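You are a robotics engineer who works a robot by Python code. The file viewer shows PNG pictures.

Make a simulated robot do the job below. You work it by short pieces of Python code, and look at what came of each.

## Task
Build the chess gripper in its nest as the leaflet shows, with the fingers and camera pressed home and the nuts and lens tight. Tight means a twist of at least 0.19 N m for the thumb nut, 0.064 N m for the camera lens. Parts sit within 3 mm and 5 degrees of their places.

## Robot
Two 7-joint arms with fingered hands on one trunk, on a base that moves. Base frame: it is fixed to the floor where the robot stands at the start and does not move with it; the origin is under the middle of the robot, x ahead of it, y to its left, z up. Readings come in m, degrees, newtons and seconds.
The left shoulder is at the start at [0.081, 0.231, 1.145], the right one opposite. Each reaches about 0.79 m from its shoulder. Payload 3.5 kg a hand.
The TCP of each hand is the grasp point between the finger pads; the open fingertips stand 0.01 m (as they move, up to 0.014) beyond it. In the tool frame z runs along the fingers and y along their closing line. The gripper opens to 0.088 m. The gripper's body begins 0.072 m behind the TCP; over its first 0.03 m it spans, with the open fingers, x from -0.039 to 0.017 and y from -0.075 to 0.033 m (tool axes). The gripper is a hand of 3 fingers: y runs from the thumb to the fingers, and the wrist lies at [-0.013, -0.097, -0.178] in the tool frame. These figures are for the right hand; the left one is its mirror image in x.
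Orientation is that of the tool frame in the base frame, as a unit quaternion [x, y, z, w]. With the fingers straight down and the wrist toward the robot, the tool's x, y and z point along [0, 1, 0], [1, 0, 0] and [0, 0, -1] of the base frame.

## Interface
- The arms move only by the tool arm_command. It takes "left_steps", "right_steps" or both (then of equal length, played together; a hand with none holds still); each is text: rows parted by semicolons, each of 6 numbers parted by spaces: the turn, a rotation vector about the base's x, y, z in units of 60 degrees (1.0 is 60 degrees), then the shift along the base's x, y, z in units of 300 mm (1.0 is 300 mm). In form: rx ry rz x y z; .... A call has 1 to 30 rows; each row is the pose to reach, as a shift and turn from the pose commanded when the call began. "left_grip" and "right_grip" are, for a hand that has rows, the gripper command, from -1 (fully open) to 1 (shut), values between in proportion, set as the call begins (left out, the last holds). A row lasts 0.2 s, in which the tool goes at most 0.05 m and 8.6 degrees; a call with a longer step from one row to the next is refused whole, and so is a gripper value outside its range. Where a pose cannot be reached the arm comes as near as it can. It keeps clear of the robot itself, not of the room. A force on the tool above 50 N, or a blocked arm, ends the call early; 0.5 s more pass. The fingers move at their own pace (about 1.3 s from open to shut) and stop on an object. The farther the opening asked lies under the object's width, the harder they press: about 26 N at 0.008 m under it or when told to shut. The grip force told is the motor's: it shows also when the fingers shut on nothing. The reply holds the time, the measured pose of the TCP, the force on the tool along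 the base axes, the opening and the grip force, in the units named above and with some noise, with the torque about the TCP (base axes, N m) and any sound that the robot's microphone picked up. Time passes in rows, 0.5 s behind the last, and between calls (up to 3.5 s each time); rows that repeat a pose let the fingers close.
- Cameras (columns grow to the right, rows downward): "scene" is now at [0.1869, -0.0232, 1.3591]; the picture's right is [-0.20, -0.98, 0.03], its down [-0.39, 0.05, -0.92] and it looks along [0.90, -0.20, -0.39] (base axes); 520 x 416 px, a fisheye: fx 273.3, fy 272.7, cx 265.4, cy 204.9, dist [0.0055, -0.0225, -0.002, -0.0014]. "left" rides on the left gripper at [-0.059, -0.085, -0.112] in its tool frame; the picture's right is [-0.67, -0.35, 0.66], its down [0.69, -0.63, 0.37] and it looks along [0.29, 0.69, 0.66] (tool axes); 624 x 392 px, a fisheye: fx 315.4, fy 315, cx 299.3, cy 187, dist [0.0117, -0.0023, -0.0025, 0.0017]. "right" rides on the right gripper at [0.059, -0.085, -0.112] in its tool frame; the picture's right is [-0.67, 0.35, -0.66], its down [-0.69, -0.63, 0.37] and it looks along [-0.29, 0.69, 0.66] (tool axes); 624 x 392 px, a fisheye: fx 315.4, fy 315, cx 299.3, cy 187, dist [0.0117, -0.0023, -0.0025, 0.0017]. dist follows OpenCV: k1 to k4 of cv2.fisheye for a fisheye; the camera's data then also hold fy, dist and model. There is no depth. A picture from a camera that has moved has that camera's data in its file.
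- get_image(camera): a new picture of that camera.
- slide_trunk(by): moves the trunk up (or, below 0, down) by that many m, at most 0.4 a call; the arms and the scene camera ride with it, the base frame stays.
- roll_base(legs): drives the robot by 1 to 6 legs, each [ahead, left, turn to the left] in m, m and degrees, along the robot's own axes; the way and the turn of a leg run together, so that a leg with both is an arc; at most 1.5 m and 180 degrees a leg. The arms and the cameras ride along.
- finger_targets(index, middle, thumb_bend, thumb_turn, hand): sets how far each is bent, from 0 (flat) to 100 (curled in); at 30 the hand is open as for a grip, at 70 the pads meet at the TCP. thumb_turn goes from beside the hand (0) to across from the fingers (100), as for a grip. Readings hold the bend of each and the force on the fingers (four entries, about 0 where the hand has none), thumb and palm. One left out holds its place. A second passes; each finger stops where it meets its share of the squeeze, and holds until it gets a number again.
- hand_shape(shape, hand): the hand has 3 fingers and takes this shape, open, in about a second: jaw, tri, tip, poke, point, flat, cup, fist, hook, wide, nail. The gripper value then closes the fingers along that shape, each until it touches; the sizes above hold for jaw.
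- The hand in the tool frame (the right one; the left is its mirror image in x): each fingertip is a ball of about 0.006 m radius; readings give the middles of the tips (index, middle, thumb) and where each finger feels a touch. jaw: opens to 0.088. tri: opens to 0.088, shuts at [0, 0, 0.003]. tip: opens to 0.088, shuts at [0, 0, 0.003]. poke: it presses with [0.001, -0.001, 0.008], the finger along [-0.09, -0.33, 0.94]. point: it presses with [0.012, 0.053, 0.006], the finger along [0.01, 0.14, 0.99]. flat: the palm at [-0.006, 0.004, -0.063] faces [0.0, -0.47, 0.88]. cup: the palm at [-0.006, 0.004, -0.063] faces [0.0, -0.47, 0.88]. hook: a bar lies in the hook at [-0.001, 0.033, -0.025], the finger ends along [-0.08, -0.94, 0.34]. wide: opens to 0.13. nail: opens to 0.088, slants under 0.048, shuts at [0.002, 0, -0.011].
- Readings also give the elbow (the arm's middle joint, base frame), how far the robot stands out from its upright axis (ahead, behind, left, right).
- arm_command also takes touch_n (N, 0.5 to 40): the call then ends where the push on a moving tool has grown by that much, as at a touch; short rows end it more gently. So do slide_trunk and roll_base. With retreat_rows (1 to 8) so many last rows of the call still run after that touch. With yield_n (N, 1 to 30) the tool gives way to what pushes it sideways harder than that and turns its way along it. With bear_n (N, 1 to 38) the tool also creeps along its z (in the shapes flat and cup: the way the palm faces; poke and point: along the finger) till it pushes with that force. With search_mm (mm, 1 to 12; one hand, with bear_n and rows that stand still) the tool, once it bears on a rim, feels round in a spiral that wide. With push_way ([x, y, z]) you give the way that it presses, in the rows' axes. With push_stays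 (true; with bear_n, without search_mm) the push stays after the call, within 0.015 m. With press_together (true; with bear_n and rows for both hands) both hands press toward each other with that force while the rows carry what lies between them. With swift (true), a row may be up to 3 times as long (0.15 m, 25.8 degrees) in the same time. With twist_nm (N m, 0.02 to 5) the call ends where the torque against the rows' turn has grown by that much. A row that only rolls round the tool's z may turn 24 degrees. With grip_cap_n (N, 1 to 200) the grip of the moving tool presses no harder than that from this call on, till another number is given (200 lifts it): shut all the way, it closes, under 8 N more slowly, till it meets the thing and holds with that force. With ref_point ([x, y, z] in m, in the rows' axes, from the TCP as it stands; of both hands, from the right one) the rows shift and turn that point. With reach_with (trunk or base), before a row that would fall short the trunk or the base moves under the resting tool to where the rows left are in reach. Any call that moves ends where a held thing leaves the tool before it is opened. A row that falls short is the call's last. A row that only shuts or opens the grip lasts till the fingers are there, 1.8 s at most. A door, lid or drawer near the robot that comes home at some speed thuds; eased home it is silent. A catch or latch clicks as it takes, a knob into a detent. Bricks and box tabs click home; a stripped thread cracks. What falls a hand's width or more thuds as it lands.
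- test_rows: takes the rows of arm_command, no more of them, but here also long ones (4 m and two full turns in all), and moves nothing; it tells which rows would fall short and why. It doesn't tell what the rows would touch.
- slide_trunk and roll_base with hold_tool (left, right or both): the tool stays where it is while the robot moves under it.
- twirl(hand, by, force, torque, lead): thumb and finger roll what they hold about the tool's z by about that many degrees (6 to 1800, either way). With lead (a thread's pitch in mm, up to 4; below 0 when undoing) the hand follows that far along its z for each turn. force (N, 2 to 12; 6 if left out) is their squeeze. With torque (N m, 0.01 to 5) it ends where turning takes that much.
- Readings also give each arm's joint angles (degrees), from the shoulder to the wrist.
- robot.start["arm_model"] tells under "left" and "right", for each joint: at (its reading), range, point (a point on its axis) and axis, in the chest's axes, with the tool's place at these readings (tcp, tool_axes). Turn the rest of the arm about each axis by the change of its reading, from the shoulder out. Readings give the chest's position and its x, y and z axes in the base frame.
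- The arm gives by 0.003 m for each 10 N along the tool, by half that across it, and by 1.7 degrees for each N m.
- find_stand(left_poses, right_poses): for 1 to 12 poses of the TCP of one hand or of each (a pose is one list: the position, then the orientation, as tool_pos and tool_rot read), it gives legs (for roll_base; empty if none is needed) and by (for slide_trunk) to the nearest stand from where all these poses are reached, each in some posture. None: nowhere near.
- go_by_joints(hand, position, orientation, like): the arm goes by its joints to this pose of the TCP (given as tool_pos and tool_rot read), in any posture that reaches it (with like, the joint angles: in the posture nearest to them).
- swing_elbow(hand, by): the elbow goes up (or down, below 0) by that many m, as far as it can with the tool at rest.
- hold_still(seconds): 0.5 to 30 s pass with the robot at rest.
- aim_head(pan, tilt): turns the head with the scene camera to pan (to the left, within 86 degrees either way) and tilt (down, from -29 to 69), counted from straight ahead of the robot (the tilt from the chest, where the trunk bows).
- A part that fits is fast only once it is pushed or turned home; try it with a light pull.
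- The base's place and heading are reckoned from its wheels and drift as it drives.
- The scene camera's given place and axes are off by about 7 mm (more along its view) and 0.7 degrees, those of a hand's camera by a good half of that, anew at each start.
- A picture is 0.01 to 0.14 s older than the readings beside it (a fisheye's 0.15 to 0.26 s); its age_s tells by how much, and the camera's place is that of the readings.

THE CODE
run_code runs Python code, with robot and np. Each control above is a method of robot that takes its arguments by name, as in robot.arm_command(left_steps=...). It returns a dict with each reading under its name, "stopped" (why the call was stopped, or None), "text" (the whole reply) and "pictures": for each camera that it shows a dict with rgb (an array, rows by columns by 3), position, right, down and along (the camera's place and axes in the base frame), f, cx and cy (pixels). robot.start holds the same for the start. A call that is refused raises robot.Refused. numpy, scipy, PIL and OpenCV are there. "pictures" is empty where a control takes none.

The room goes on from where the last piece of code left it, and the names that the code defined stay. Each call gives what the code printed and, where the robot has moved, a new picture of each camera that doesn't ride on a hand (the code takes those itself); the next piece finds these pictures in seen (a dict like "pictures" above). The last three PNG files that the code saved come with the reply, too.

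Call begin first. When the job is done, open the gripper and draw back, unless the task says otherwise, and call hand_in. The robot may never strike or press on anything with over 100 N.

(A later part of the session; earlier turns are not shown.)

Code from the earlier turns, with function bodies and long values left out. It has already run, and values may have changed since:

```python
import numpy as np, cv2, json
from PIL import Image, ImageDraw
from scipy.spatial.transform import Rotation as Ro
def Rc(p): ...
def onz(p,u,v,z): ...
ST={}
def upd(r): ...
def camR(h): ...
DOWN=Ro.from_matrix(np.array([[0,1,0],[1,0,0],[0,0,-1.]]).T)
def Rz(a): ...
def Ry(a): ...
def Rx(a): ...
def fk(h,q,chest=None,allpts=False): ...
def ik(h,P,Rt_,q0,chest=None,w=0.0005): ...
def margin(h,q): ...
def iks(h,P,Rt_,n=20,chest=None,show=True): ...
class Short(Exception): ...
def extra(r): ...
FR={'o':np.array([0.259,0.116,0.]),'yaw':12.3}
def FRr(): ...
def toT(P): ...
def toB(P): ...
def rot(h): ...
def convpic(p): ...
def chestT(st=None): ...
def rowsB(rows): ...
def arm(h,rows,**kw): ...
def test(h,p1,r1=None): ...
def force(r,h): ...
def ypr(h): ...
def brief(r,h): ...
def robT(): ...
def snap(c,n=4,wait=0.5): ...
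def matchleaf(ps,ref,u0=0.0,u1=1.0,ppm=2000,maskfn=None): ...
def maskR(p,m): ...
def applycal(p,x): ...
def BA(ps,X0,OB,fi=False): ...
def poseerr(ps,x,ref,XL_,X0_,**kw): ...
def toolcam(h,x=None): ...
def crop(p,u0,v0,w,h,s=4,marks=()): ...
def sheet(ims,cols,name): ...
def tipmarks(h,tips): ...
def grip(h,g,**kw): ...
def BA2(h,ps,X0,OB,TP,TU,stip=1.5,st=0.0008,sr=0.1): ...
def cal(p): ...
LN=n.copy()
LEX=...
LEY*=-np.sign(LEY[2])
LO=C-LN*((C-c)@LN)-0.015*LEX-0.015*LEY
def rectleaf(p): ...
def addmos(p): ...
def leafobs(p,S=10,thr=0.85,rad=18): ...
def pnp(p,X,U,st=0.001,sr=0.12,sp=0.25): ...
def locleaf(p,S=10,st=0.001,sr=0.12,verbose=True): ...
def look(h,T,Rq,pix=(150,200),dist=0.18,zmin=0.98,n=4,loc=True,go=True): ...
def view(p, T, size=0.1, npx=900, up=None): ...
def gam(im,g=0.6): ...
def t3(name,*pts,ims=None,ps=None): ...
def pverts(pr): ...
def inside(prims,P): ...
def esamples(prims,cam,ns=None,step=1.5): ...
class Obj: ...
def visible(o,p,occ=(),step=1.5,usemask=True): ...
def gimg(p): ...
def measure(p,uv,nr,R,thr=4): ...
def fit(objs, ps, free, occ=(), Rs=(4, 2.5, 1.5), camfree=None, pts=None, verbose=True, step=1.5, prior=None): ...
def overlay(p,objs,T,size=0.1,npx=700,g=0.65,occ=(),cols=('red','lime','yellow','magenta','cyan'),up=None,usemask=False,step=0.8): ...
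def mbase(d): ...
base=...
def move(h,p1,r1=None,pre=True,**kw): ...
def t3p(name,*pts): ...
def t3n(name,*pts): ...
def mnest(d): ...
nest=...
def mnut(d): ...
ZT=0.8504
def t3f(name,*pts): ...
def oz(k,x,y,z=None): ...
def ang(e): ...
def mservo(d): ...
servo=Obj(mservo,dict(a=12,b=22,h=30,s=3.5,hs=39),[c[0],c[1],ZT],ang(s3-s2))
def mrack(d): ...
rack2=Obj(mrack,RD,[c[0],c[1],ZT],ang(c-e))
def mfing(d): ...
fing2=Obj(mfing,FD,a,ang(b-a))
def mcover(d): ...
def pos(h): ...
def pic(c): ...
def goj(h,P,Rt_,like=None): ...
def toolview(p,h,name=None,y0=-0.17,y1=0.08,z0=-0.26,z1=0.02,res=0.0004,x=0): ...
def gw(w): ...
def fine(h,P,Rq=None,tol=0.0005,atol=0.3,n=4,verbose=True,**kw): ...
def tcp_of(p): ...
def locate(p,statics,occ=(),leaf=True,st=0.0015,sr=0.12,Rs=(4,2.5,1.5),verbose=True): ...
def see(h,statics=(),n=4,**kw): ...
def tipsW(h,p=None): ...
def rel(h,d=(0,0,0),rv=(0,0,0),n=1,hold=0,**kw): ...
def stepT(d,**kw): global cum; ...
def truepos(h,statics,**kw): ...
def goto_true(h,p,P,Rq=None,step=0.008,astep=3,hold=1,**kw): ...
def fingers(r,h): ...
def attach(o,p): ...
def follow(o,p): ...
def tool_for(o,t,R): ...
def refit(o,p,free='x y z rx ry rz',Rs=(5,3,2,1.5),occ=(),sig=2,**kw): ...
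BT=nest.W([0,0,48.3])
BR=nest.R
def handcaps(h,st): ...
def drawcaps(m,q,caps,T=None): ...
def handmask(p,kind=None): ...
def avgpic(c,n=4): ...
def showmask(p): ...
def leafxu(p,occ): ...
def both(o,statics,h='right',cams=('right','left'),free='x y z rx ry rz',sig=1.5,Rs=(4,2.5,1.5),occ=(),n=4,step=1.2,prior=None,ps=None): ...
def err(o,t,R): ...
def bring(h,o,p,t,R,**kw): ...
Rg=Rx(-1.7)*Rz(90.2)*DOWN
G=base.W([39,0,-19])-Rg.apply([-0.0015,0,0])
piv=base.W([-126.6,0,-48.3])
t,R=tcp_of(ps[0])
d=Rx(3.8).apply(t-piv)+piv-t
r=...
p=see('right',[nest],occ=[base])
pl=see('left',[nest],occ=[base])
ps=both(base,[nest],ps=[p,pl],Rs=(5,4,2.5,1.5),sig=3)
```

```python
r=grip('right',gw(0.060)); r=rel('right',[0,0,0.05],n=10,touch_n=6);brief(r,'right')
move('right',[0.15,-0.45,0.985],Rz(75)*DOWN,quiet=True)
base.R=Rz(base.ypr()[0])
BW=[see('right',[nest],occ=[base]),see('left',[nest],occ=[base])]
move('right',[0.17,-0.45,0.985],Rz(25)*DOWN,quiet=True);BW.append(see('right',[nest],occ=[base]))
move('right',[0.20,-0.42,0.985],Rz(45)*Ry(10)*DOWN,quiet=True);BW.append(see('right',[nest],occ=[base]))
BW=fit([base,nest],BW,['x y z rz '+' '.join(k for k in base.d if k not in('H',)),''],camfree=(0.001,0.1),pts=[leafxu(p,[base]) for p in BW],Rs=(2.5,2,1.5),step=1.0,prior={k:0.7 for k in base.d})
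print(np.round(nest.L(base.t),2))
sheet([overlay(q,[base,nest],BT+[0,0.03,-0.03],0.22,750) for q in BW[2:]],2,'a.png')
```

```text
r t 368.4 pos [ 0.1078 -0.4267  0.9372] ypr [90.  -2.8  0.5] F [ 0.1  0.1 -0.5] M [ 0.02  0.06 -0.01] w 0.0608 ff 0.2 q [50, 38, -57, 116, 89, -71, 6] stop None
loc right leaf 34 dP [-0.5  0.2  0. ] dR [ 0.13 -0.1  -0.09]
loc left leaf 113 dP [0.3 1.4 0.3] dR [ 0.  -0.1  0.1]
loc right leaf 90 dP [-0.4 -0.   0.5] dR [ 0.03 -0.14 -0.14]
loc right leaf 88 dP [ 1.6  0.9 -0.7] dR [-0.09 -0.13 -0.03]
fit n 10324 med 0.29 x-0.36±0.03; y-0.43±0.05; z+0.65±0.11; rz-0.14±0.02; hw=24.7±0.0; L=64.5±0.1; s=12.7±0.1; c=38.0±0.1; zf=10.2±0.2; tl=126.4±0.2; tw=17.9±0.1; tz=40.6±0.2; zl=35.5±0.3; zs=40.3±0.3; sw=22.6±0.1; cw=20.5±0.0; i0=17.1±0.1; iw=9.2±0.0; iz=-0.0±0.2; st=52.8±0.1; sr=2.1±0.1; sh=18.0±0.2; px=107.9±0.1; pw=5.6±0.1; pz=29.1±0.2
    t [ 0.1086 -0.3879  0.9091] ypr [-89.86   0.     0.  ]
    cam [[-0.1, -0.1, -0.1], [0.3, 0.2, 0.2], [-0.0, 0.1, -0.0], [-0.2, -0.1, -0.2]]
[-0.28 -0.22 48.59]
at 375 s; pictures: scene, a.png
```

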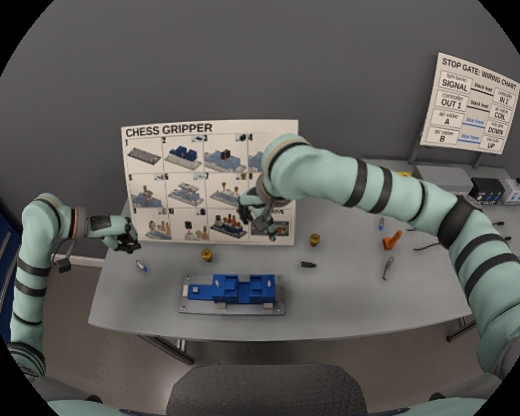

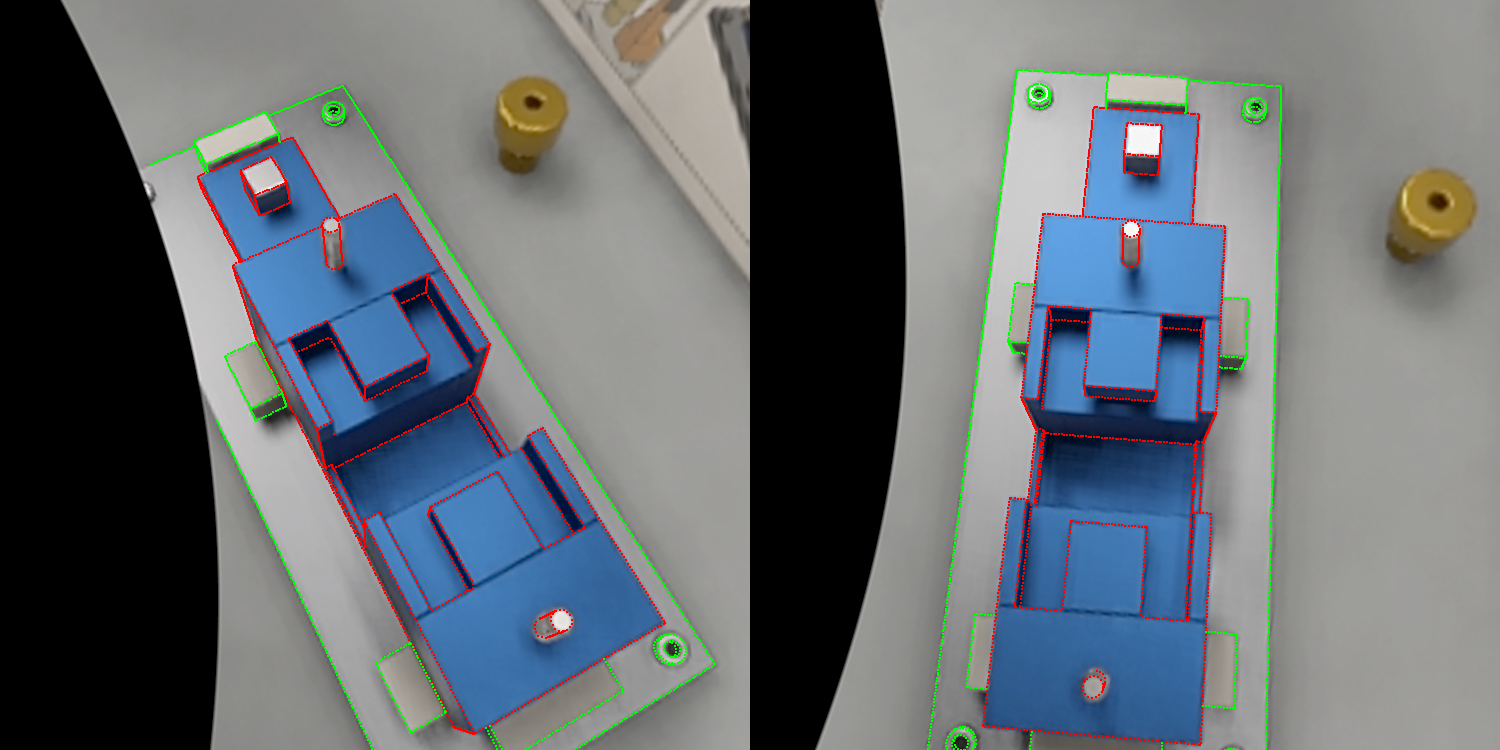

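```python
base.d['sr']=2.9
def chest_for(x,y,hd,cz):
    cx=np.interp(cz,[1.02,1.1214,1.1726,1.227,1.3263,1.38],[0.07,0.026,0.007,-0.007,-0.025,-0.028]);tl=np.interp(cz,[1.02,1.1214,1.1726,1.227,1.3263,1.38],[17,10,6.6,4,0.6,0])
    return np.array([x,y,0])+Rz(hd).apply([cx,0,cz]),(Rz(hd)*Ry(tl)).as_matrix()
def boxd(P,lo,hi):
    d=np.maximum(np.array(lo)-P,P-np.array(hi));return np.linalg.norm(np.maximum(d,0),axis=-1)+np.minimum(d.max(-1),0)
def envd(P):
    P=np.atleast_2d(P);D={}
    D['wall']=0.59-P[:,0]
    D['table']=boxd(P,[0,-1.55,0.82],[0.585,0,ZT])
    Q=np.c_[(P-LO)@LEX,(P-LO)@LEY,(P-LO)@LN]
    D['leaf']=boxd(Q,[0.010,0.013,-0.006],[0.430,0.316,0])
    D['rib']=np.maximum(np.minimum(boxd(P,[0.25,-0.432,ZT],[0.425,-0.422,1.10]),boxd(P,[0.25,-0.185,ZT],[0.425,-0.165,1.10])),Q[:,2])
    D['ctrl']=boxd(P,[0.37,-1.4,ZT],[0.53,-0.78,0.95]);D['chart']=boxd(P,[0.54,-1.3,ZT],[0.6,-0.92,1.3])
    return D
def armspheres(h,q,chest,w=0.04,hand=True):
    t,R,pts=fk(h,q,chest,True);s=1 if h=='right' else -1;S=[]
    for a,b,r,nm in[(pts[1],pts[3],0.058,'upper'),(pts[3],pts[5],0.05,'fore')]:
        for k in np.linspace(0,1,9): S.append((a+(b-a)*k,r,nm))
    for c,r,nm in[([-.013,-.097,-.178],0.052,'wrist'),([-.012,-.06,-.13],0.037,'flange'),([.062,-.09,-.118],0.022,'cam'),([.035,-.075,-.125],0.012,'cam'),([0,-.02,-.088],0.022,'palm'),([0.008,.025,-.065],0.012,'palm'),([-.012,.025,-.065],0.012,'palm'),([0.008,0.031+w*0.25,-.026],0.009,'knuckle'),([-.012,0.031+w*0.25,-.026],0.009,'knuckle')]:
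        S.append((t+R@(np.array(c)*[s,1,1]),r,nm))
    return S
def clearance(h,q,chest,w=0.04):
    S=armspheres(h,q,chest,w);P=np.array([s[0] for s in S]);r=np.array([s[1] for s in S]);out={}
    for k,d in envd(P).items():
        c=d-r
        if k=='table': c=np.where([s[2]=='knuckle' for s in S],1,c)
        i=c.argmin();out[k]=(round(float(c[i]),3),S[i][2])
    return sorted([(v[0],k,v[1]) for k,v in out.items()])[:3]
def curclear(h): return clearance(h,ST[h+'_joint angles'],chestT(),ST[h+'_gripper_width'])
def evalstand(h,P,Rq,stand,seeds=((60,40,-20,70,80,-80,20),(70,30,-40,60,40,-60,60),(80,60,-60,60,100,-60,30)),w=0.04):
    ch=chest_for(*stand);best=None
    for s in seeds:
        q,e,a=ik(h,np.array(P),Rq,np.array(s,float),ch)
        if e<0.002 and a<0.5:
            c=clearance(h,q,ch,w);sc=min(margin(h,q).min()/25,1)+min(c[0][0]/0.03,1)
            if best is None or sc>best[0]: best=(sc,np.round(q),c)
    return best
tg={'servo':([0.514,-0.62,0.872],Rz(-4)*DOWN),'fing2':([0.488,-0.683,0.912],Rz(-28)*DOWN),'rack2':([0.436,-0.582,0.878],Rz(47)*DOWN),'coverR':([0.533,-0.505,0.858],Rz(-5)*DOWN),'coverT':([0.533,-0.49,0.858],Rz(-5)*Rx(20)*DOWN),'coverC':([0.536,-0.469,0.858],Rz(-5)*Rx(25)*DOWN)}
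for stand in[(-0.215,-0.434,0,1.12),(-0.225,-0.62,20,1.14),(-0.235,-0.66,40,1.17),(-0.235,-0.78,50,1.17)]:
    print(stand)
    for k,(P,Rq) in tg.items(): print('   ',k,evalstand('right',P,Rq,stand))
```

```text
(-0.215, -0.434, 0, 1.12)
    servo (1.8666666666666667, array([ 73.,  28., -34.,  52.,  56., -78.,  54.]), [(0.026, 'wall', 'knuckle'), (0.075, 'table', 'palm'), (0.078, 'leaf', 'wrist')])
    fing2 (2, array([  70.,   33.,  -29.,   64.,   55., -102.,   84.]), [(0.053, 'wall', 'knuckle'), (0.058, 'ctrl', 'knuckle'), (0.09, 'leaf', 'cam')])
    rack2 (2, array([ 63.,  35., -28.,  69.,  88., -84.,   5.]), [(0.078, 'leaf', 'cam'), (0.081, 'table', 'palm'), (0.089, 'ctrl', 'fore')])
    coverR (np.float64(-0.49534626802389453), array([ 95.,   8., -89.,  11.,  97., -55.,  51.]), [(-0.026, 'leaf', 'fore'), (-0.001, 'rib', 'cam'), (0.008, 'wall', 'knuckle')])
    coverT (1.2333333333333334, array([ 88.,  21., -73.,  32.,  88., -46.,  56.]), [(0.007, 'wall', 'knuckle'), (0.016, 'rib', 'cam'), (0.026, 'leaf', 'fore')])
    coverC (np.float64(1.0996720072306503), array([ 92.,  18., -92.,  26., 112., -36.,  49.]), [(0.004, 'wall', 'knuckle'), (0.01, 'rib', 'cam'), (0.016, 'leaf', 'fore')])
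(-0.225, -0.62, 20, 1.14)
    servo (1.8666666666666667, array([ 63.,  32., -30.,  62.,  49., -91.,  77.]), [(0.026, 'wall', 'knuckle'), (0.07, 'ctrl', 'fore'), (0.075, 'table', 'palm')])
    fing2 (2, array([  59.,   34.,  -22.,   74.,   54., -122.,  108.]), [(0.053, 'wall', 'knuckle'), (0.058, 'ctrl', 'knuckle'), (0.09, 'leaf', 'cam')])
    rack2 (2, array([ 54.,  37., -26.,  80.,  73., -82.,  27.]), [(0.062, 'ctrl', 'fore'), (0.078, 'leaf', 'cam'), (0.081, 'table', 'palm')])
    coverR None
    coverT (1.2333333333333334, array([ 75.,  18., -32.,  33.,  45., -59.,  74.]), [(0.007, 'wall', 'knuckle'), (0.016, 'rib', 'cam'), (0.035, 'leaf', 'fore')])
    coverC (np.float64(1.0730967814718257), array([ 88.,  21., -93.,  25.,  93., -37.,  78.]), [(0.004, 'wall', 'knuckle'), (0.01, 'rib', 'cam'), (0.03, 'leaf', 'fore')])
(-0.235, -0.66, 40, 1.17)
    servo (1.8666666666666667, array([ 41.,  45., -13.,  74.,  48., -95.,  82.]), [(0.026, 'wall', 'knuckle'), (0.059, 'ctrl', 'fore'), (0.075, 'table', 'palm')])
    fing2 (2, array([  37.,   50.,   -9.,   86.,   60., -125.,  116.]), [(0.053, 'wall', 'knuckle'), (0.058, 'ctrl', 'knuckle'), (0.09, 'leaf', 'cam')])
    rack2 (2, array([ 33.,  58., -20.,  90.,  73., -72.,  35.]), [(0.065, 'ctrl', 'fore'), (0.078, 'leaf', 'cam'), (0.081, 'table', 'palm')])
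    coverR (1.0666666666666667, array([ 62.,  32., -25.,  41.,  39., -81.,  81.]), [(0.002, 'rib', 'cam'), (0.006, 'wall', 'knuckle'), (0.007, 'leaf', 'fore')])
    coverT (1.2333333333333334, array([ 51.,  31., -10.,  54.,  35., -70.,  79.]), [(0.007, 'wall', 'knuckle'), (0.016, 'rib', 'cam'), (0.038, 'leaf', 'wrist')])
    coverC (1.1333333333333333, array([ 53.,  31., -13.,  50.,  36., -63.,  80.]), [(0.004, 'wall', 'knuckle'), (0.01, 'rib', 'cam'), (0.037, 'leaf', 'fore')])
(-0.235, -0.78, 50, 1.17)
    servo (1.8666666666666667, array([  43.,   39.,   -5.,   68.,   39., -100.,   86.]), [(0.026, 'wall', 'knuckle'), (0.05, 'ctrl', 'fore'), (0.075, 'table', 'palm')])
    fing2 (2, array([  39.,   44.,   -4.,   81.,   56., -133.,  123.]), [(0.053, 'wall', 'knuckle'), (0.058, 'ctrl', 'knuckle'), (0.09, 'leaf', 'cam')])
    rack2 (2, array([ 36.,  55., -21.,  86.,  67., -75.,  45.]), [(0.057, 'ctrl', 'fore'), (0.078, 'leaf', 'cam'), (0.081, 'table', 'palm')])
    coverR None
    coverT (1.2333333333333334, array([ 59.,  30.,  -8.,  38.,  27., -65.,  83.]), [(0.007, 'wall', 'knuckle'), (0.016, 'rib', 'cam'), (0.038, 'leaf', 'wrist')])
    coverC (1.1333333333333333, array([ 62.,  30., -15.,  31.,  30., -55.,  84.]), [(0.004, 'wall', 'knuckle'), (0.01, 'rib', 'cam'), (0.037, 'leaf', 'fore')])
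at 375 s; pictures: none, as the robot has not moved
```

```python
def drive_to(x,y,hd,via=None,**kw):
    legs=[];c=robT()
    for tx,ty,th in (via or [])+[(x,y,hd)]:
        d=Rz(-c[2]).apply([tx-c[0],ty-c[1],0])
        if np.linalg.norm(d)>0.002: legs.append([float(d[0]),float(d[1]),0.])
        if abs(th-c[2])>0.2: legs.append([0.,0.,float(th-c[2])])
        c=np.array([tx,ty,th])
    r=upd(robot.roll_base(legs=legs,**kw));print('drove',np.round(robT(),3),r['stopped'],extra(r));return r
def rereg(p,S=30):
    q=locleaf(p,S=S,st=0.02,sr=1.5,verbose=True)
    dy=(Ro.from_matrix(Rc(q))*Ro.from_matrix(Rc(p)).inv()).as_rotvec(degrees=True)[2]
    ref=(p['position']+np.array([0.3,-0.35,0.9]))/2
    moved=q['position']+Ro.from_matrix(Rc(q)@Rc(p).T).apply(ref-p['position']);moved[2]=ref[2]
    b=toB(ref);FR['yaw']=FR['yaw']-dy;FR['o']=b-FRr().apply(moved);FR['o'][2]=0
    print('rereg dyaw',round(dy,2),'shift',np.round((moved-ref)*1000,1),'robot',np.round(robT(),3))
def headto(T):
    c,R=chestT();d=R.T@(np.array(T)-c-R@np.array([0.05,0,0.2]));pan=np.degrees(np.arctan2(d[1],d[0]));tl=-np.degrees(np.arctan2(d[2],np.hypot(d[0],d[1])))
    return upd(robot.aim_head(pan=float(np.clip(pan,-85,85)),tilt=float(np.clip(tl,-28,68))))
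move('left',[0.10,-0.08,1.13],Rz(-25)*DOWN,quiet=True)
move('right',[0.20,-0.62,1.10],Rz(10)*DOWN,quiet=True)
ims=[]
for pan in(85,-85):
    upd(robot.aim_head(pan=pan,tilt=35)); ims.append(Image.fromarray(pic('scene')['rgb']).resize((780,624)))
sheet(ims,2,'a.png')
```

```text
at 385 s; pictures: scene, a.png
```

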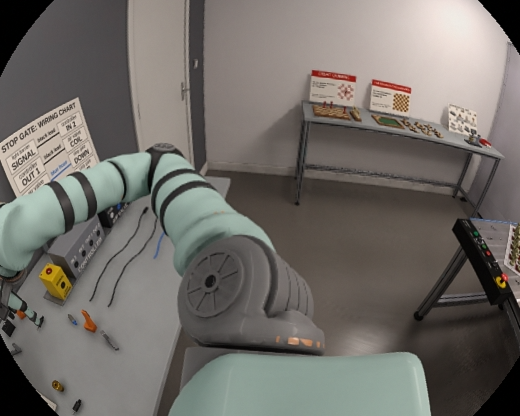

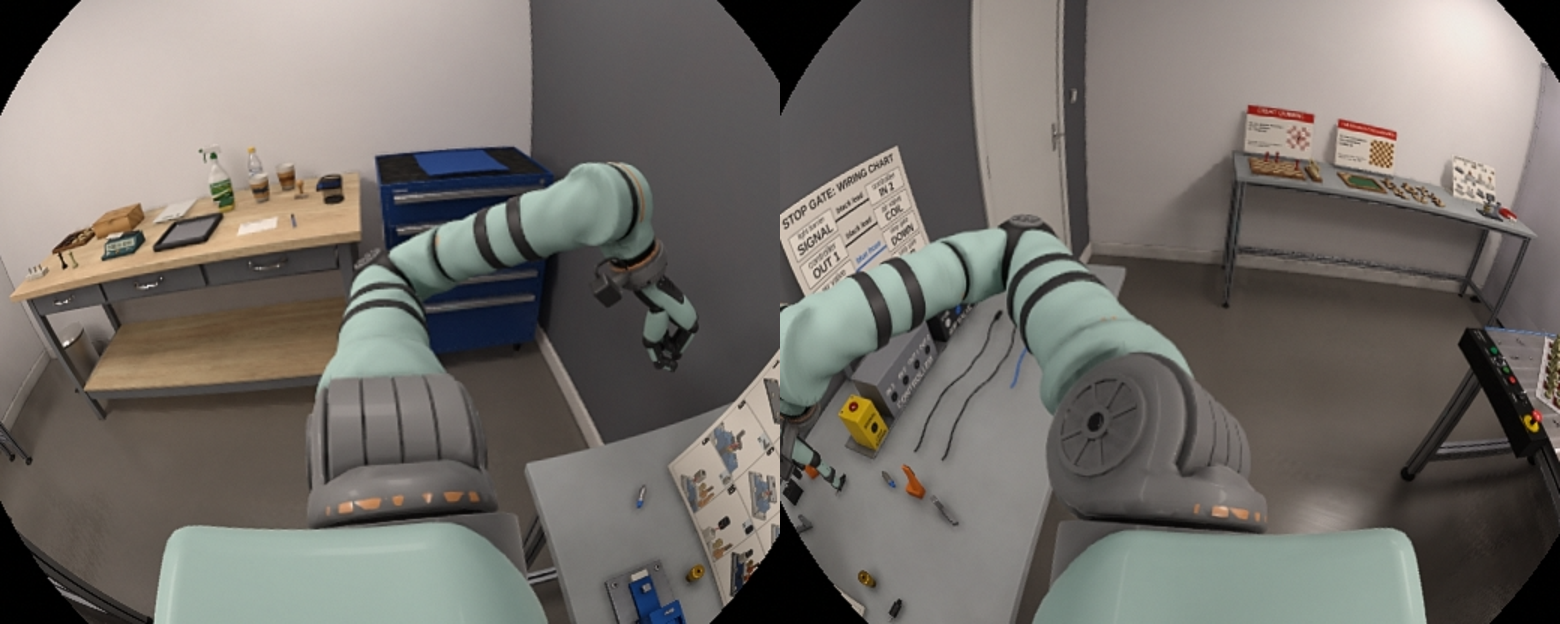

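```python
pR=cal(pic('scene')|{'cam':'scene'})
print('machine foot',onz(pR,(1408-780)/1.5,473/1.5,0),'panel',[onz(pR,(1460-780)/1.5,340/1.5,z) for z in(0.8,0.9)],[onz(pR,(1525-780)/1.5,455/1.5,z) for z in(0.8,0.9)])
upd(robot.aim_head(pan=85,tilt=35));pL=cal(pic('scene')|{'cam':'scene'})
print('bench foot',onz(pL,105/1.5,417/1.5,0),'cab wheel',onz(pL,517/1.5,350/1.5,0),'machine',[onz(pL,u/1.5,v/1.5,0.85) for u,v in[(20,545),(110,620)]],'bench top corner',onz(pL,360/1.5,235/1.5,0.9))
```

```text
machine foot [-1.242  -1.4364  0.    ] panel [array([-1.0304, -1.3999,  0.8   ]), array([-0.9013, -1.2653,  0.9   ])] [array([-1.0514, -0.951 ,  0.8   ]), array([-0.9191, -0.8861,  0.9   ])]
bench foot [-1.8639  0.9237  0.    ] cab wheel [0.4477 1.1624 0.    ] machine [array([-1.0248, -0.2098,  0.85  ]), array([-0.7092, -0.29  ,  0.85  ])] bench top corner [-0.2605  0.8193  0.9   ]
at 388 s; pictures: scene
```

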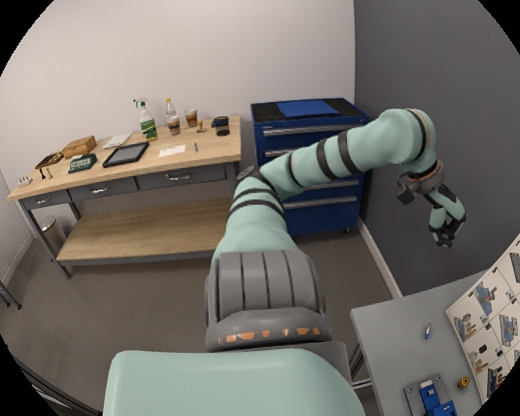

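```python
move('right',[0.12,-0.70,1.12],Rz(10)*DOWN,quiet=True)
drive_to(-0.24,-0.66,40,via=[(-0.27,-0.434,0.4),(-0.27,-0.66,40)])
r=upd(robot.slide_trunk(by=1.18-ST['chest position'][2]));brief(r,'right');print(ST['chest position'],pos('left'))
headto([0.3,-0.5,0.9]);p=cal(snap('scene'));rereg(p)
move('right',[0.22,-0.56,1.06],Rz(25)*DOWN)
p=cal(snap('right'));rereg(p)
p=see('right',[])
```

```text
drove [-0.237 -0.669 40.3  ] None []
r t 395.4 pos [ 0.2107 -0.6369  1.0643] ypr [49.2  1.8  0.5] F [-0.1  0.2  0.1] M [-0.   -0.01  0.  ] w 0.0608 ff 0.1 q [26, 84, 0, 143, 106, -101, 84] stop None
[0.1684, -0.5811, 1.1801] [-0.2116 -0.1812  1.0859]
loc n 214 med 0.07 rot [ 0.09 -0.14 -0.1 ] t [ 0.4 -1.1 -0.6]
rereg dyaw -0.1 shift [ 1.2 -1.1  0. ] robot [-0.236 -0.669 40.202]
r t 399.8 pos [ 0.2188 -0.5594  1.0614] ypr [25.1  0.4 -0.6] F [-0.3  0.2 -0.3] M [-0.03  0.02  0.02] w 0.0608 ff 0.0 q [69, 71, -44, 137, 108, -127, 134] stop None
   err mm [-1.2  0.6  1.4] deg 0.68
loc n 122 med 0.03 rot [ 0.12 -0.13 -0.09] t [ 0.3  1.7 -1.1]
rereg dyaw -0.09 shift [0.8 1.8 0. ] robot [-0.236 -0.667 40.107]
loc right leaf 122 dP [-0.2 -0.3 -0.7] dR [ 0.13 -0.11  0.  ]
at 401 s; pictures: scene
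```

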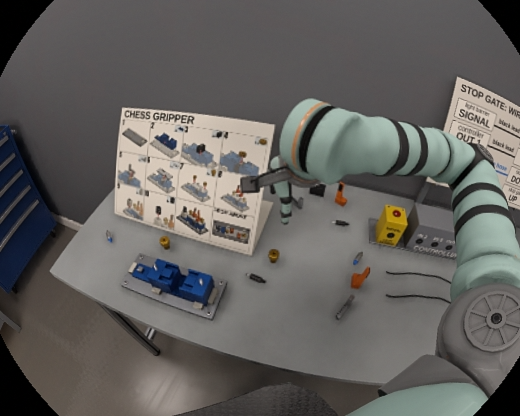

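```python
def setshape(h,sh,w):
    if ST[h+'_shape']!=sh: upd(robot.hand_shape(shape=sh,hand=h))
    return grip(h,gw(w),grip_cap_n=200)
def gpose(o,gl,yaw,tilt=None):
    Rg=Rz(o.ypr()[0]+yaw)*(tilt if tilt is not None else Rz(0))*DOWN
    return o.W(gl)-Rg.apply([0,0,0.0035]),Rg
def approach(h,o,gl,yaw,up,statics=(),occ=(),tilt=None,free='x y rz',leaf=False,its=1,Rs=(6,4,2.5,1.5)):
    G,Rg=gpose(o,gl,yaw,tilt);ax=Rg.apply([0,0,-1])
    move(h,G+ax*up,Rg,quiet=True,step=0.02,astep=4)
    for i in range(its):
        p=cal(snap(h))
        if statics or leaf: p=locate(p,statics,occ=list(occ)+[o],leaf=leaf)
        fit(o,[p],free,occ=occ,Rs=Rs,step=0.8,prior={'x':3,'y':3,'rz':3})
    return p
def descend(h,p,o,gl,yaw,up,tilt=None,touch=3,statics=(),occ=(),free='x y rz'):
    G,Rg=gpose(o,gl,yaw,tilt);ax=Rg.apply([0,0,-1])
    goto_true(h,p,G+ax*up,Rg)
    p=cal(snap(h))
    if statics: p=locate(p,statics,occ=list(occ)+[o],leaf=False)
    fit(o,[p],free,occ=occ,Rs=(3,2,1.5),step=0.8,prior={'x':1.5,'y':1.5,'rz':2})
    G,Rg=gpose(o,gl,yaw,tilt)
    r=goto_true(h,p,G,Rg,step=0.005,touch_n=touch);brief(r,h)
    p=cal(snap(h))
    if statics: p=locate(p,statics,occ=list(occ)+[o],leaf=False)
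    fit(o,[p],free,occ=occ,Rs=(3,2,1.5),step=0.8,prior={'x':1,'y':1,'rz':1})
    print('tips in part frame',np.round(o.L(tipsW(h,p)),1).tolist());attach(o,p)
    return p
setshape('right','tip',0.028)
move('right',[0.33,-0.63,1.02],Rz(40)*DOWN,quiet=True)
p=approach('right',rack2,[0,0,24],180,0.045);print(curclear('right'),ST['right_joint angles'])
im1=overlay(p,[rack2],rack2.W([-10,0,20]),0.1,600)
p=descend('right',p,rack2,[0,0,24],180,0.02)
sheet([im1,overlay(p,[rack2],rack2.W([-10,0,20]),0.1,600)],2,'a.png')
```

```text
fit n 295 med 0.2 x-0.88±0.14; y+1.13±0.14; rz+1.23±0.31
    t [ 0.4354 -0.5804  0.8504] ypr [-131.91    0.      0.  ]
[(0.079, 'leaf', 'cam'), (0.1, 'ctrl', 'fore'), (0.112, 'rib', 'knuckle')] [36.5, 61.1, -20.9, 92.0, 77.7, -76.4, 38.7]
fit n 239 med 0.19 x+1.20±0.12; y+0.18±0.12; rz-0.06±0.30
    t [ 0.4366 -0.5803  0.8504] ypr [-131.97    0.      0.  ]
r t 410.4 pos [ 0.4382 -0.5803  0.8776] ypr [48.  -0.4  0.2] F [ 0.   0.  -0.2] M [-0.02  0.01 -0.05] w 0.0293 ff 0.0 q [33, 57, -22, 88, 73, -69, 33] stop None
fit n 160 med 0.28 x-0.53±0.17; y-0.93±0.15; rz-0.07±0.37
    t [ 0.4361 -0.5812  0.8504] ypr [-132.04    0.      0.  ]
tips in part frame [[-20.9, 0.7, 23.9], [2.6, 8.5, 66.3], [20.2, 0.1, 24.0]]
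at 411 s; pictures: scene, a.png
```

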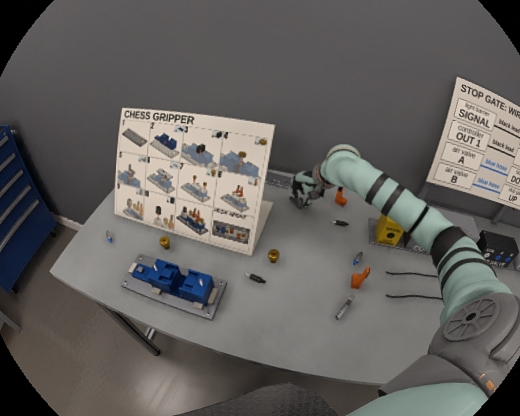

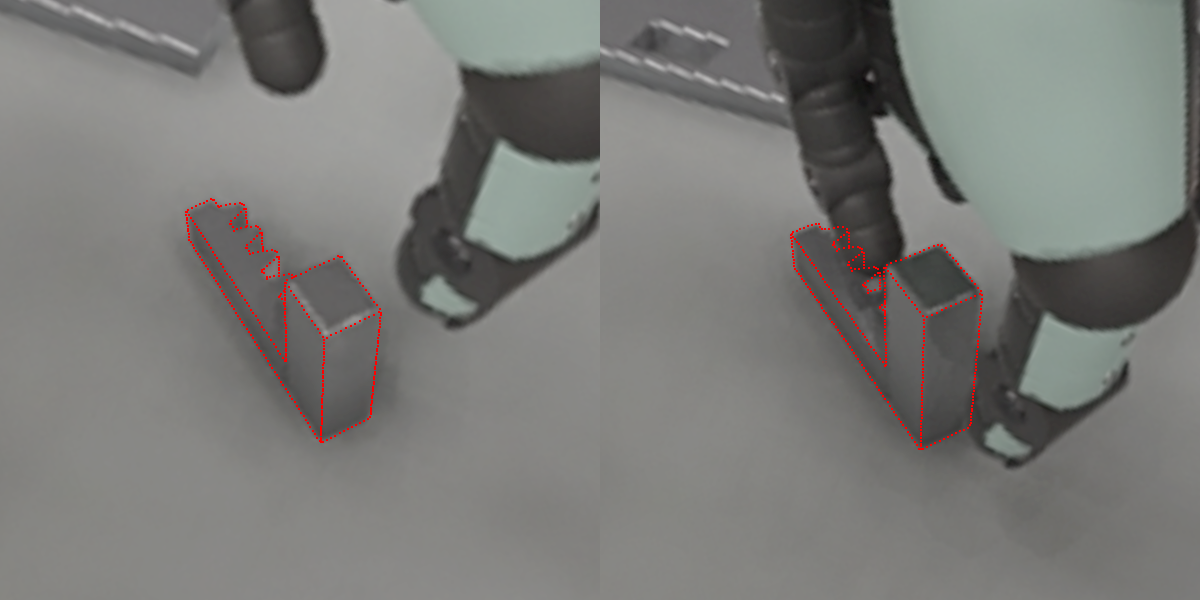

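```python
def close(h,F): 
    r=grip(h,1,grip_cap_n=F);brief(r,h);fingers(r,h);return r
def inhand(h,o,size=0.1,npx=600,**kw):
    p=cal(snap(h));r0=o.rel;refit(o,p,step=0.8,**kw)
    print('   moved in hand mm',np.round((o.rel[0]-r0[0])*1000,1),'deg',np.round((o.rel[1]*r0[1].inv()).as_rotvec(degrees=True),1))
    return p
close('right',8)
r=rel('right',[0,0,0.012],n=4,hold=2);brief(r,'right')
p=inhand('right',rack2,Rs=(4,3,2,1.5))
overlay(p,[rack2],rack2.W([-10,0,20]),0.1,600).save('a.png')
```

```text
r t 412.6 pos [ 0.4382 -0.5803  0.8778] ypr [48.  -0.3  0.1] F [-0.2  0.1  0.1] M [ 0.02 -0.    0.01] w 0.0087 ff 7.6 q [33, 57, -22, 88, 73, -69, 33] stop None
    > right_touch: [[0.0014, 0.0087, 0.003], -, [0.0014, -0.0043, 0.0024]]
   fingers [6.5, 0.0, 0.1, 0.1, 6.4, 0.0] [[0.0008, 0.0107, 0.0035], [-0.0073, -0.0031, -0.0425], [0.0017, -0.0088, 0.0018]] [65.0, 96.0, 67.0, 100.0]
r t 414.0 pos [ 0.4371 -0.5797  0.8882] ypr [48.  -0.3  0.1] F [-0.1 -0.  -0.8] M [ 0.    0.   -0.01] w 0.0085 ff 7.9 q [34, 58, -21, 89, 74, -71, 34] stop None
    > right_touch: [[-0.0004, 0.0078, 0.003], -, [0.0002, -0.0041, 0.003]]
fit n 120 med 0.18 x+0.54±1.24; y+0.29±0.66; z-0.12±1.46; rx-1.06±1.19; ry+1.00±1.41; rz-0.36±0.61
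    t [ 0.4368 -0.5785  0.8627] ypr [-132.48   -1.42   -0.01]
   moved in hand mm [-0.2  0.6  0.1] deg [1.5 0.  0.4]
at 415 s; pictures: scene, a.png
```

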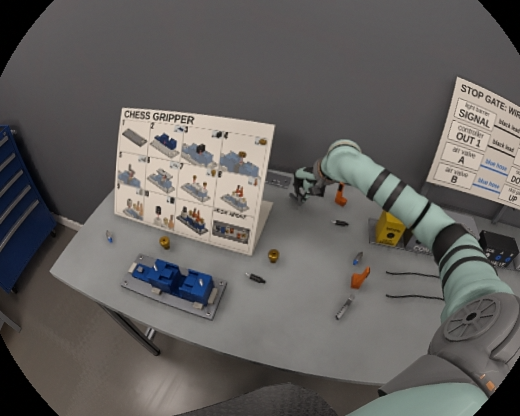

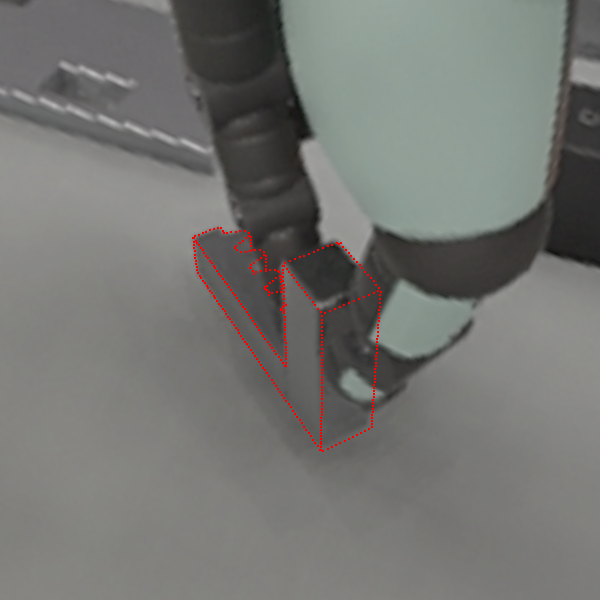

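```python
def setdown(h,o,xy,yaw,w,via=(),hover=0.05,touch=2,up=0.05,back=None):
    t,R=tool_for(o,[xy[0],xy[1],ZT],Rz(yaw))
    for P,Rq in via: move(h,P,Rq,quiet=True,step=0.02,astep=4)
    move(h,t+[0,0,hover],R,quiet=True,step=0.02,astep=4)
    move(h,t+[0,0,0.006],R,quiet=True,step=0.008,touch_n=4)
    r=rel(h,[0,0,-0.012],n=12,touch_n=touch);brief(r,h);print('   z above nominal mm',round((pos(h)[2]-t[2])*1000,1))
    o.t=np.array([xy[0],xy[1],ZT]);o.R=Rz(yaw)
    grip(h,gw(w),grip_cap_n=200)
    r=rel(h,rot(h).apply([0,0,-up]),n=int(up/0.008)+1,touch_n=5)
    if r['stopped']: brief(r,h)
    p=cal(snap(h));fit(o,[p],'x y rz',Rs=(6,4,2.5,1.5),step=0.8);return p
rel('right',[0,0,0.04],n=5)
p=setdown('right',rack2,(0.245,-0.625),-115,0.028)
overlay(p,[rack2],rack2.W([-10,0,20]),0.12,500).save('a.png')
```

```text
r t 422.9 pos [ 0.2448 -0.6242  0.8763] ypr [65.7 -1.6  0.1] F [-0.5 -0.1  1.6] M [ 0.04  0.   -0.03] w 0.0104 ff 7.7 q [5, 66, -13, 129, 68, -67, 39] stop stopped in row 8 (right hand): the force on the tool changed by as much as was asked; the commanded pose now lies on the row's line, as far along as the tool got
    > right_touch: [[0.0005, 0.0074, 0.003], -, [-0.0002, -0.0058, 0.0031]]
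    > stopped in row 8 (right hand): the force on the tool changed by as much as was asked; the commanded pose now lies on the row's line, as far along as the tool got
   z above nominal mm -0.8
fit n 381 med 0.26 x-0.20±0.09; y+2.85±0.11; rz+2.62±0.23
    t [ 0.2448 -0.6222  0.8504] ypr [-112.38    0.      0.  ]
at 428 s; pictures: scene, a.png
```

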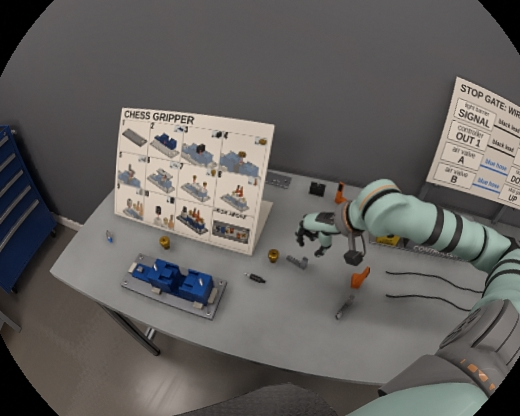

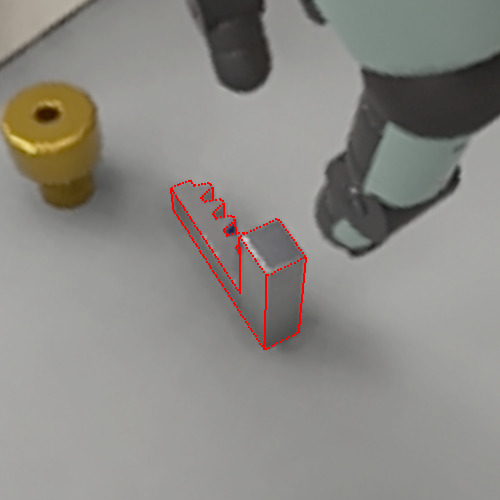

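```python
rel('right',[0,0,0.06],n=3)
setshape('right','jaw',0.040)
move('right',[0.40,-0.62,0.99],Rz(0)*DOWN,quiet=True)
p=approach('right',servo,[0,0,15],0,0.05);print(curclear('right'),ST['right_joint angles'])
p=descend('right',p,servo,[0,0,15],0,0.028);print(curclear('right'))
overlay(p,[servo],servo.W([0,0,20]),0.12,600).save('a.png')
```

```text
fit n 322 med 0.36 x+0.40±0.07; y+0.29±0.09; rz-0.24±0.30
    t [ 0.5147 -0.6196  0.8504] ypr [-4.06  0.    0.  ]
[(0.029, 'wall', 'knuckle'), (0.054, 'leaf', 'cam'), (0.097, 'rib', 'cam')] [49.4, 59.3, -33.9, 77.8, 63.9, -93.5, 93.3]
fit n 277 med 0.31 x-0.32±0.07; y+0.54±0.08; rz+0.21±0.33
    t [ 0.5144 -0.619   0.8504] ypr [-3.84  0.    0.  ]
r t 439.6 pos [ 0.5149 -0.6202  0.8674] ypr [-3.6 -0.   0.2] F [ 0.2 -0.4 -0.3] M [-0.01  0.    0.01] w 0.0399 ff 0.0 q [46, 55, -35, 73, 57, -85, 91] stop None
fit n 181 med 0.38 x+0.10±0.11; y+0.07±0.07; rz-0.63±0.39
    t [ 0.5145 -0.619   0.8504] ypr [-4.47  0.    0.  ]
tips in part frame [[26.9, 4.4, 14.3], [27.5, -8.7, 14.1], [-25.9, -0.5, 14.9]]
[(0.027, 'wall', 'knuckle'), (0.072, 'ctrl', 'fore'), (0.073, 'table', 'palm')]
at 440 s; pictures: scene, a.png
```

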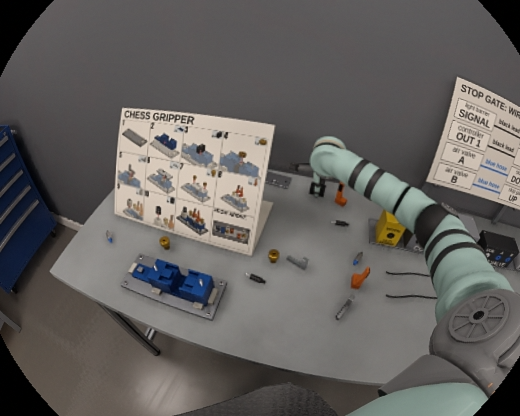

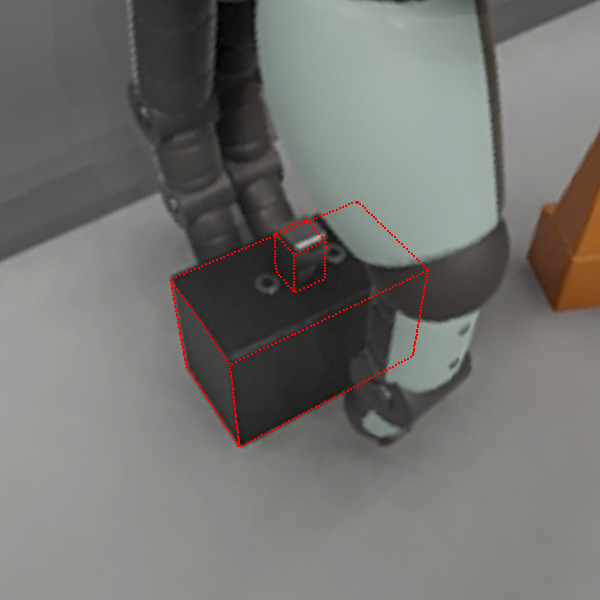

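```python
close('right',10)
r=rel('right',[0,0,0.012],n=4,hold=2);brief(r,'right')
p=inhand('right',servo,Rs=(4,3,2,1.5))
assert 0.015<ST['right_gripper_width']<0.027
rel('right',[-0.01,0,0.085],n=8)
p=setdown('right',servo,(0.165,-0.625),100,0.038,via=[([0.30,-0.62,0.96],Rz(45)*DOWN)],hover=0.06)
overlay(p,[servo],servo.W([0,0,20]),0.12,500).save('a.png')
```

```text
r t 441.6 pos [ 0.5143 -0.6192  0.8678] ypr [-3.6 -0.   0.2] F [0.1 0.2 0.2] M [ 0.    0.01 -0.01] w 0.0179 ff 10.3 q [46, 55, -35, 73, 57, -85, 91] stop None
    > right_touch: [[0.0056, 0.0099, 0.0037], [-0.0094, 0.0105, 0.0044], [-0.0001, -0.0133, 0.0027]]
   fingers [5.4, 3.7, 0.0, 0.1, 9.4, 0.0] [[0.0053, 0.0142, 0.003], [-0.0094, 0.0131, 0.0035], [-0.0006, -0.0187, 0.0023]] [63.0, 63.0, 60.0, 100.0]
r t 443.0 pos [ 0.5146 -0.618   0.88  ] ypr [-3.6 -0.   0.2] F [-0.2 -0.5 -1. ] M [ 0.01 -0.    0.  ] w 0.0177 ff 9.9 q [47, 56, -35, 74, 59, -87, 91] stop None
    > right_touch: [[0.0054, 0.0098, 0.0032], [-0.0086, 0.01, 0.0038], [0.0, -0.0138, 0.0035]]
fit n 179 med 0.17 x-0.89±0.60; y-0.29±0.29; z+0.10±1.06; rx-0.02±0.31; ry+2.05±0.53; rz-1.56±0.38
    t [ 0.5128 -0.6179  0.8633] ypr [-5.9   2.01 -0.29]
   moved in hand mm [-0.3 -0.9 -0.1] deg [ 2.  -0.1  1.6]
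r t 457.3 pos [ 0.164  -0.6248  0.8681] ypr [102.4  -1.7   0.2] F [-0.1 -0.6 -0.3] M [0.02 0.03 0.01] w 0.0182 ff 9.9 q [8, 73, -23, 131, 89, -56, -2] stop stopped in row 9 (right hand): the force on the tool changed by as much as was asked; the commanded pose now lies on the row's line, as far along as the tool got
    > right_touch: [[0.0055, 0.0099, 0.0024], [-0.0092, 0.01, 0.0028], [0.0007, -0.0135, 0.0025]]
    > stopped in row 9 (right hand): the force on the tool changed by as much as was asked; the commanded pose now lies on the row's line, as far along as the tool got
   z above nominal mm -0.0
fit n 338 med 0.41 x-0.85±0.09; y-2.19±0.07; rz+1.39±0.29
    t [ 0.1641 -0.6272  0.8504] ypr [101.39   0.     0.  ]
at 462 s; pictures: scene, a.png
```

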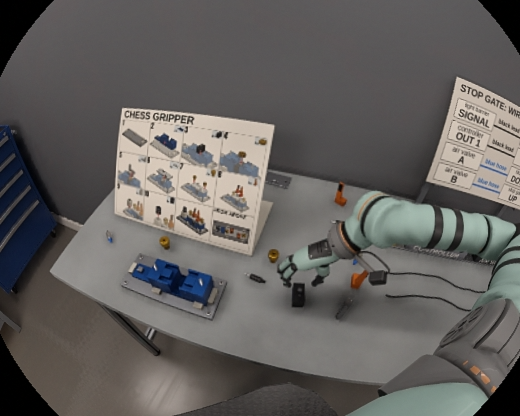

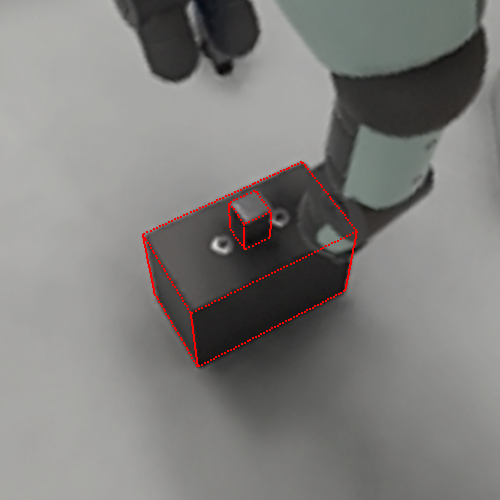

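```python
rel('right',[0,0,0.07],n=3)
setshape('right','tip',0.030)
move('right',[0.40,-0.68,1.0],Rz(62)*DOWN,quiet=True)
gl=[6.8,2.2,57]
p=approach('right',fing2,gl,180,0.05);print(curclear('right'),ST['right_joint angles'])
p=descend('right',p,fing2,gl,180,0.028);print(curclear('right'))
overlay(p,[fing2],fing2.W([10,5,40]),0.12,600).save('a.png')
```

```text
fit n 534 med 0.25 x+0.39±0.10; y+1.35±0.07; rz-0.35±0.34
    t [ 0.4914 -0.6746  0.8504] ypr [-118.35    0.      0.  ]
[(0.065, 'wall', 'knuckle'), (0.108, 'ctrl', 'palm'), (0.119, 'chart', 'wrist')] [36.4, 75.4, -20.9, 76.4, 110.7, -70.8, -3.3]
fit n 511 med 0.29 x-0.74±0.10; y-0.76±0.07; rz+0.13±0.32
    t [ 0.4906 -0.6754  0.8504] ypr [-118.22    0.      0.  ]
r t 473.1 pos [ 0.4899 -0.6824  0.9128] ypr [61.6 -0.1  0. ] F [-0.2  0.1  0.4] M [ 0.   -0.04 -0.01] w 0.0294 ff 0.1 q [33, 71, -21, 74, 106, -65, -6] stop None
fit n 424 med 0.29 x+0.58±0.10; y+1.21±0.06; rz-0.03±0.31
    t [ 0.4912 -0.6742  0.8504] ypr [-118.25    0.      0.  ]
tips in part frame [[-13.0, 2.7, 58.9], [11.2, 10.8, 100.2], [28.9, 2.0, 60.0]]
[(0.065, 'ctrl', 'flange'), (0.065, 'wall', 'knuckle'), (0.117, 'table', 'palm')]
at 474 s; pictures: scene, a.png
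```

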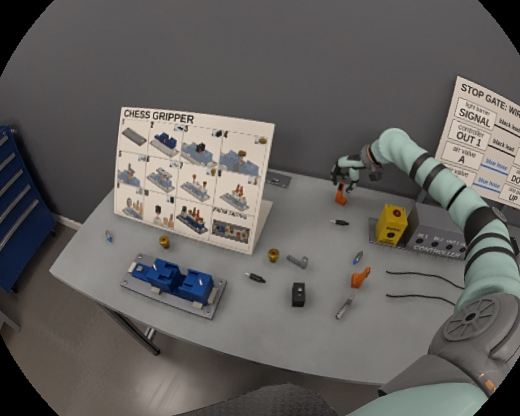

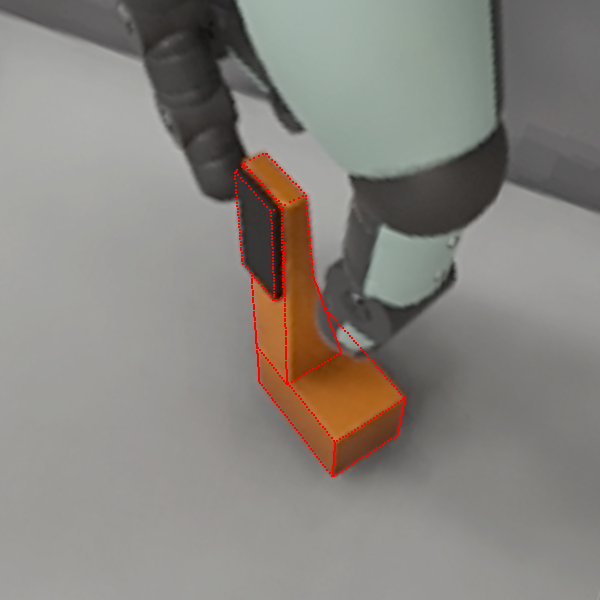

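```python
rel('right',rot('right').apply([0,0.0008,0.002]),n=1,hold=1);p=cal(snap('right'));fit(fing2,[p],'x y rz',Rs=(3,2,1.5),step=0.8);attach(fing2,p)
close('right',7)
r=rel('right',[0,0,0.008],n=4,hold=2);brief(r,'right')
p=inhand('right',fing2,Rs=(6,4,3,2,1.5))
overlay(p,[fing2],fing2.W([10,5,40]),0.12,500).save('b.png')
assert 0.006<ST['right_gripper_width']<0.015
rel('right',[-0.005,0,0.04],n=6)
p=setdown('right',fing2,(0.345,-0.655),-172,0.030,hover=0.04)
overlay(p,[fing2],fing2.W([10,5,40]),0.12,500).save('a.png')
```

```text
fit n 417 med 0.28 x+0.54±0.11; y-0.68±0.06; rz-0.28±0.35
    t [ 0.4917 -0.6749  0.8504] ypr [-118.53    0.      0.  ]
r t 476.1 pos [ 0.4913 -0.6809  0.909 ] ypr [61.6 -0.1  0. ] F [-0.3  0.2  0.3] M [0.01 0.02 0.03] w 0.0093 ff 6.2 q [33, 71, -21, 74, 106, -65, -7] stop None
    > right_touch: [[0.0014, 0.0047, 0.0029], -, [0.0001, -0.0079, 0.0022]]
   fingers [6.4, 0.0, 0.1, 0.0, 6.4, 0.0] [[0.0006, 0.0088, 0.0026], [-0.0074, -0.0025, -0.0427], [0.0006, -0.0129, 0.002]] [67.0, 95.0, 64.0, 100.0]
r t 477.5 pos [ 0.4895 -0.6808  0.9174] ypr [61.6 -0.1 -0.1] F [-0.1  0.1  0.3] M [0.02 0.04 0.  ] w 0.0093 ff 6.9 q [33, 71, -21, 74, 106, -66, -6] stop None
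    > right_touch: [[0.0007, 0.0059, 0.004], -, [-0.0002, -0.0084, 0.0025]]
fit n 291 med 0.22 x-1.55±0.39; y-1.83±0.24; z-0.71±0.80; rx-0.68±0.57; ry+1.17±0.43; rz+1.50±0.54
    t [ 0.4886 -0.6766  0.8575] ypr [-116.94   -0.99   -0.81]
   moved in hand mm [ 0.5 -2.3  0.7] deg [ 1.2  0.7 -1.5]
r t 487.5 pos [ 0.3386 -0.6557  0.9077] ypr [ 6.7 -1.2 -1.1] F [0.6 0.8 2. ] M [0. 0. 0.] w 0.0094 ff 7.0 q [30, 77, -35, 124, 67, -100, 117] stop stopped in row 11 (right hand): the force on the tool changed by as much as was asked; the commanded pose now lies on the row's line, as far along as the tool got
    > right_touch: [[0.0004, 0.0054, 0.0033], -, [-0.0006, -0.0089, 0.0016]]
    > stopped in row 11 (right hand): the force on the tool changed by as much as was asked; the commanded pose now lies on the row's line, as far along as the tool got
   z above nominal mm -2.7
fit n 514 med 0.19 x+0.29±0.09; y+1.54±0.07; rz-0.35±0.31
    t [ 0.3453 -0.6535  0.8504] ypr [-172.35    0.      0.  ]
at 492 s; pictures: scene, b.png, a.png
```

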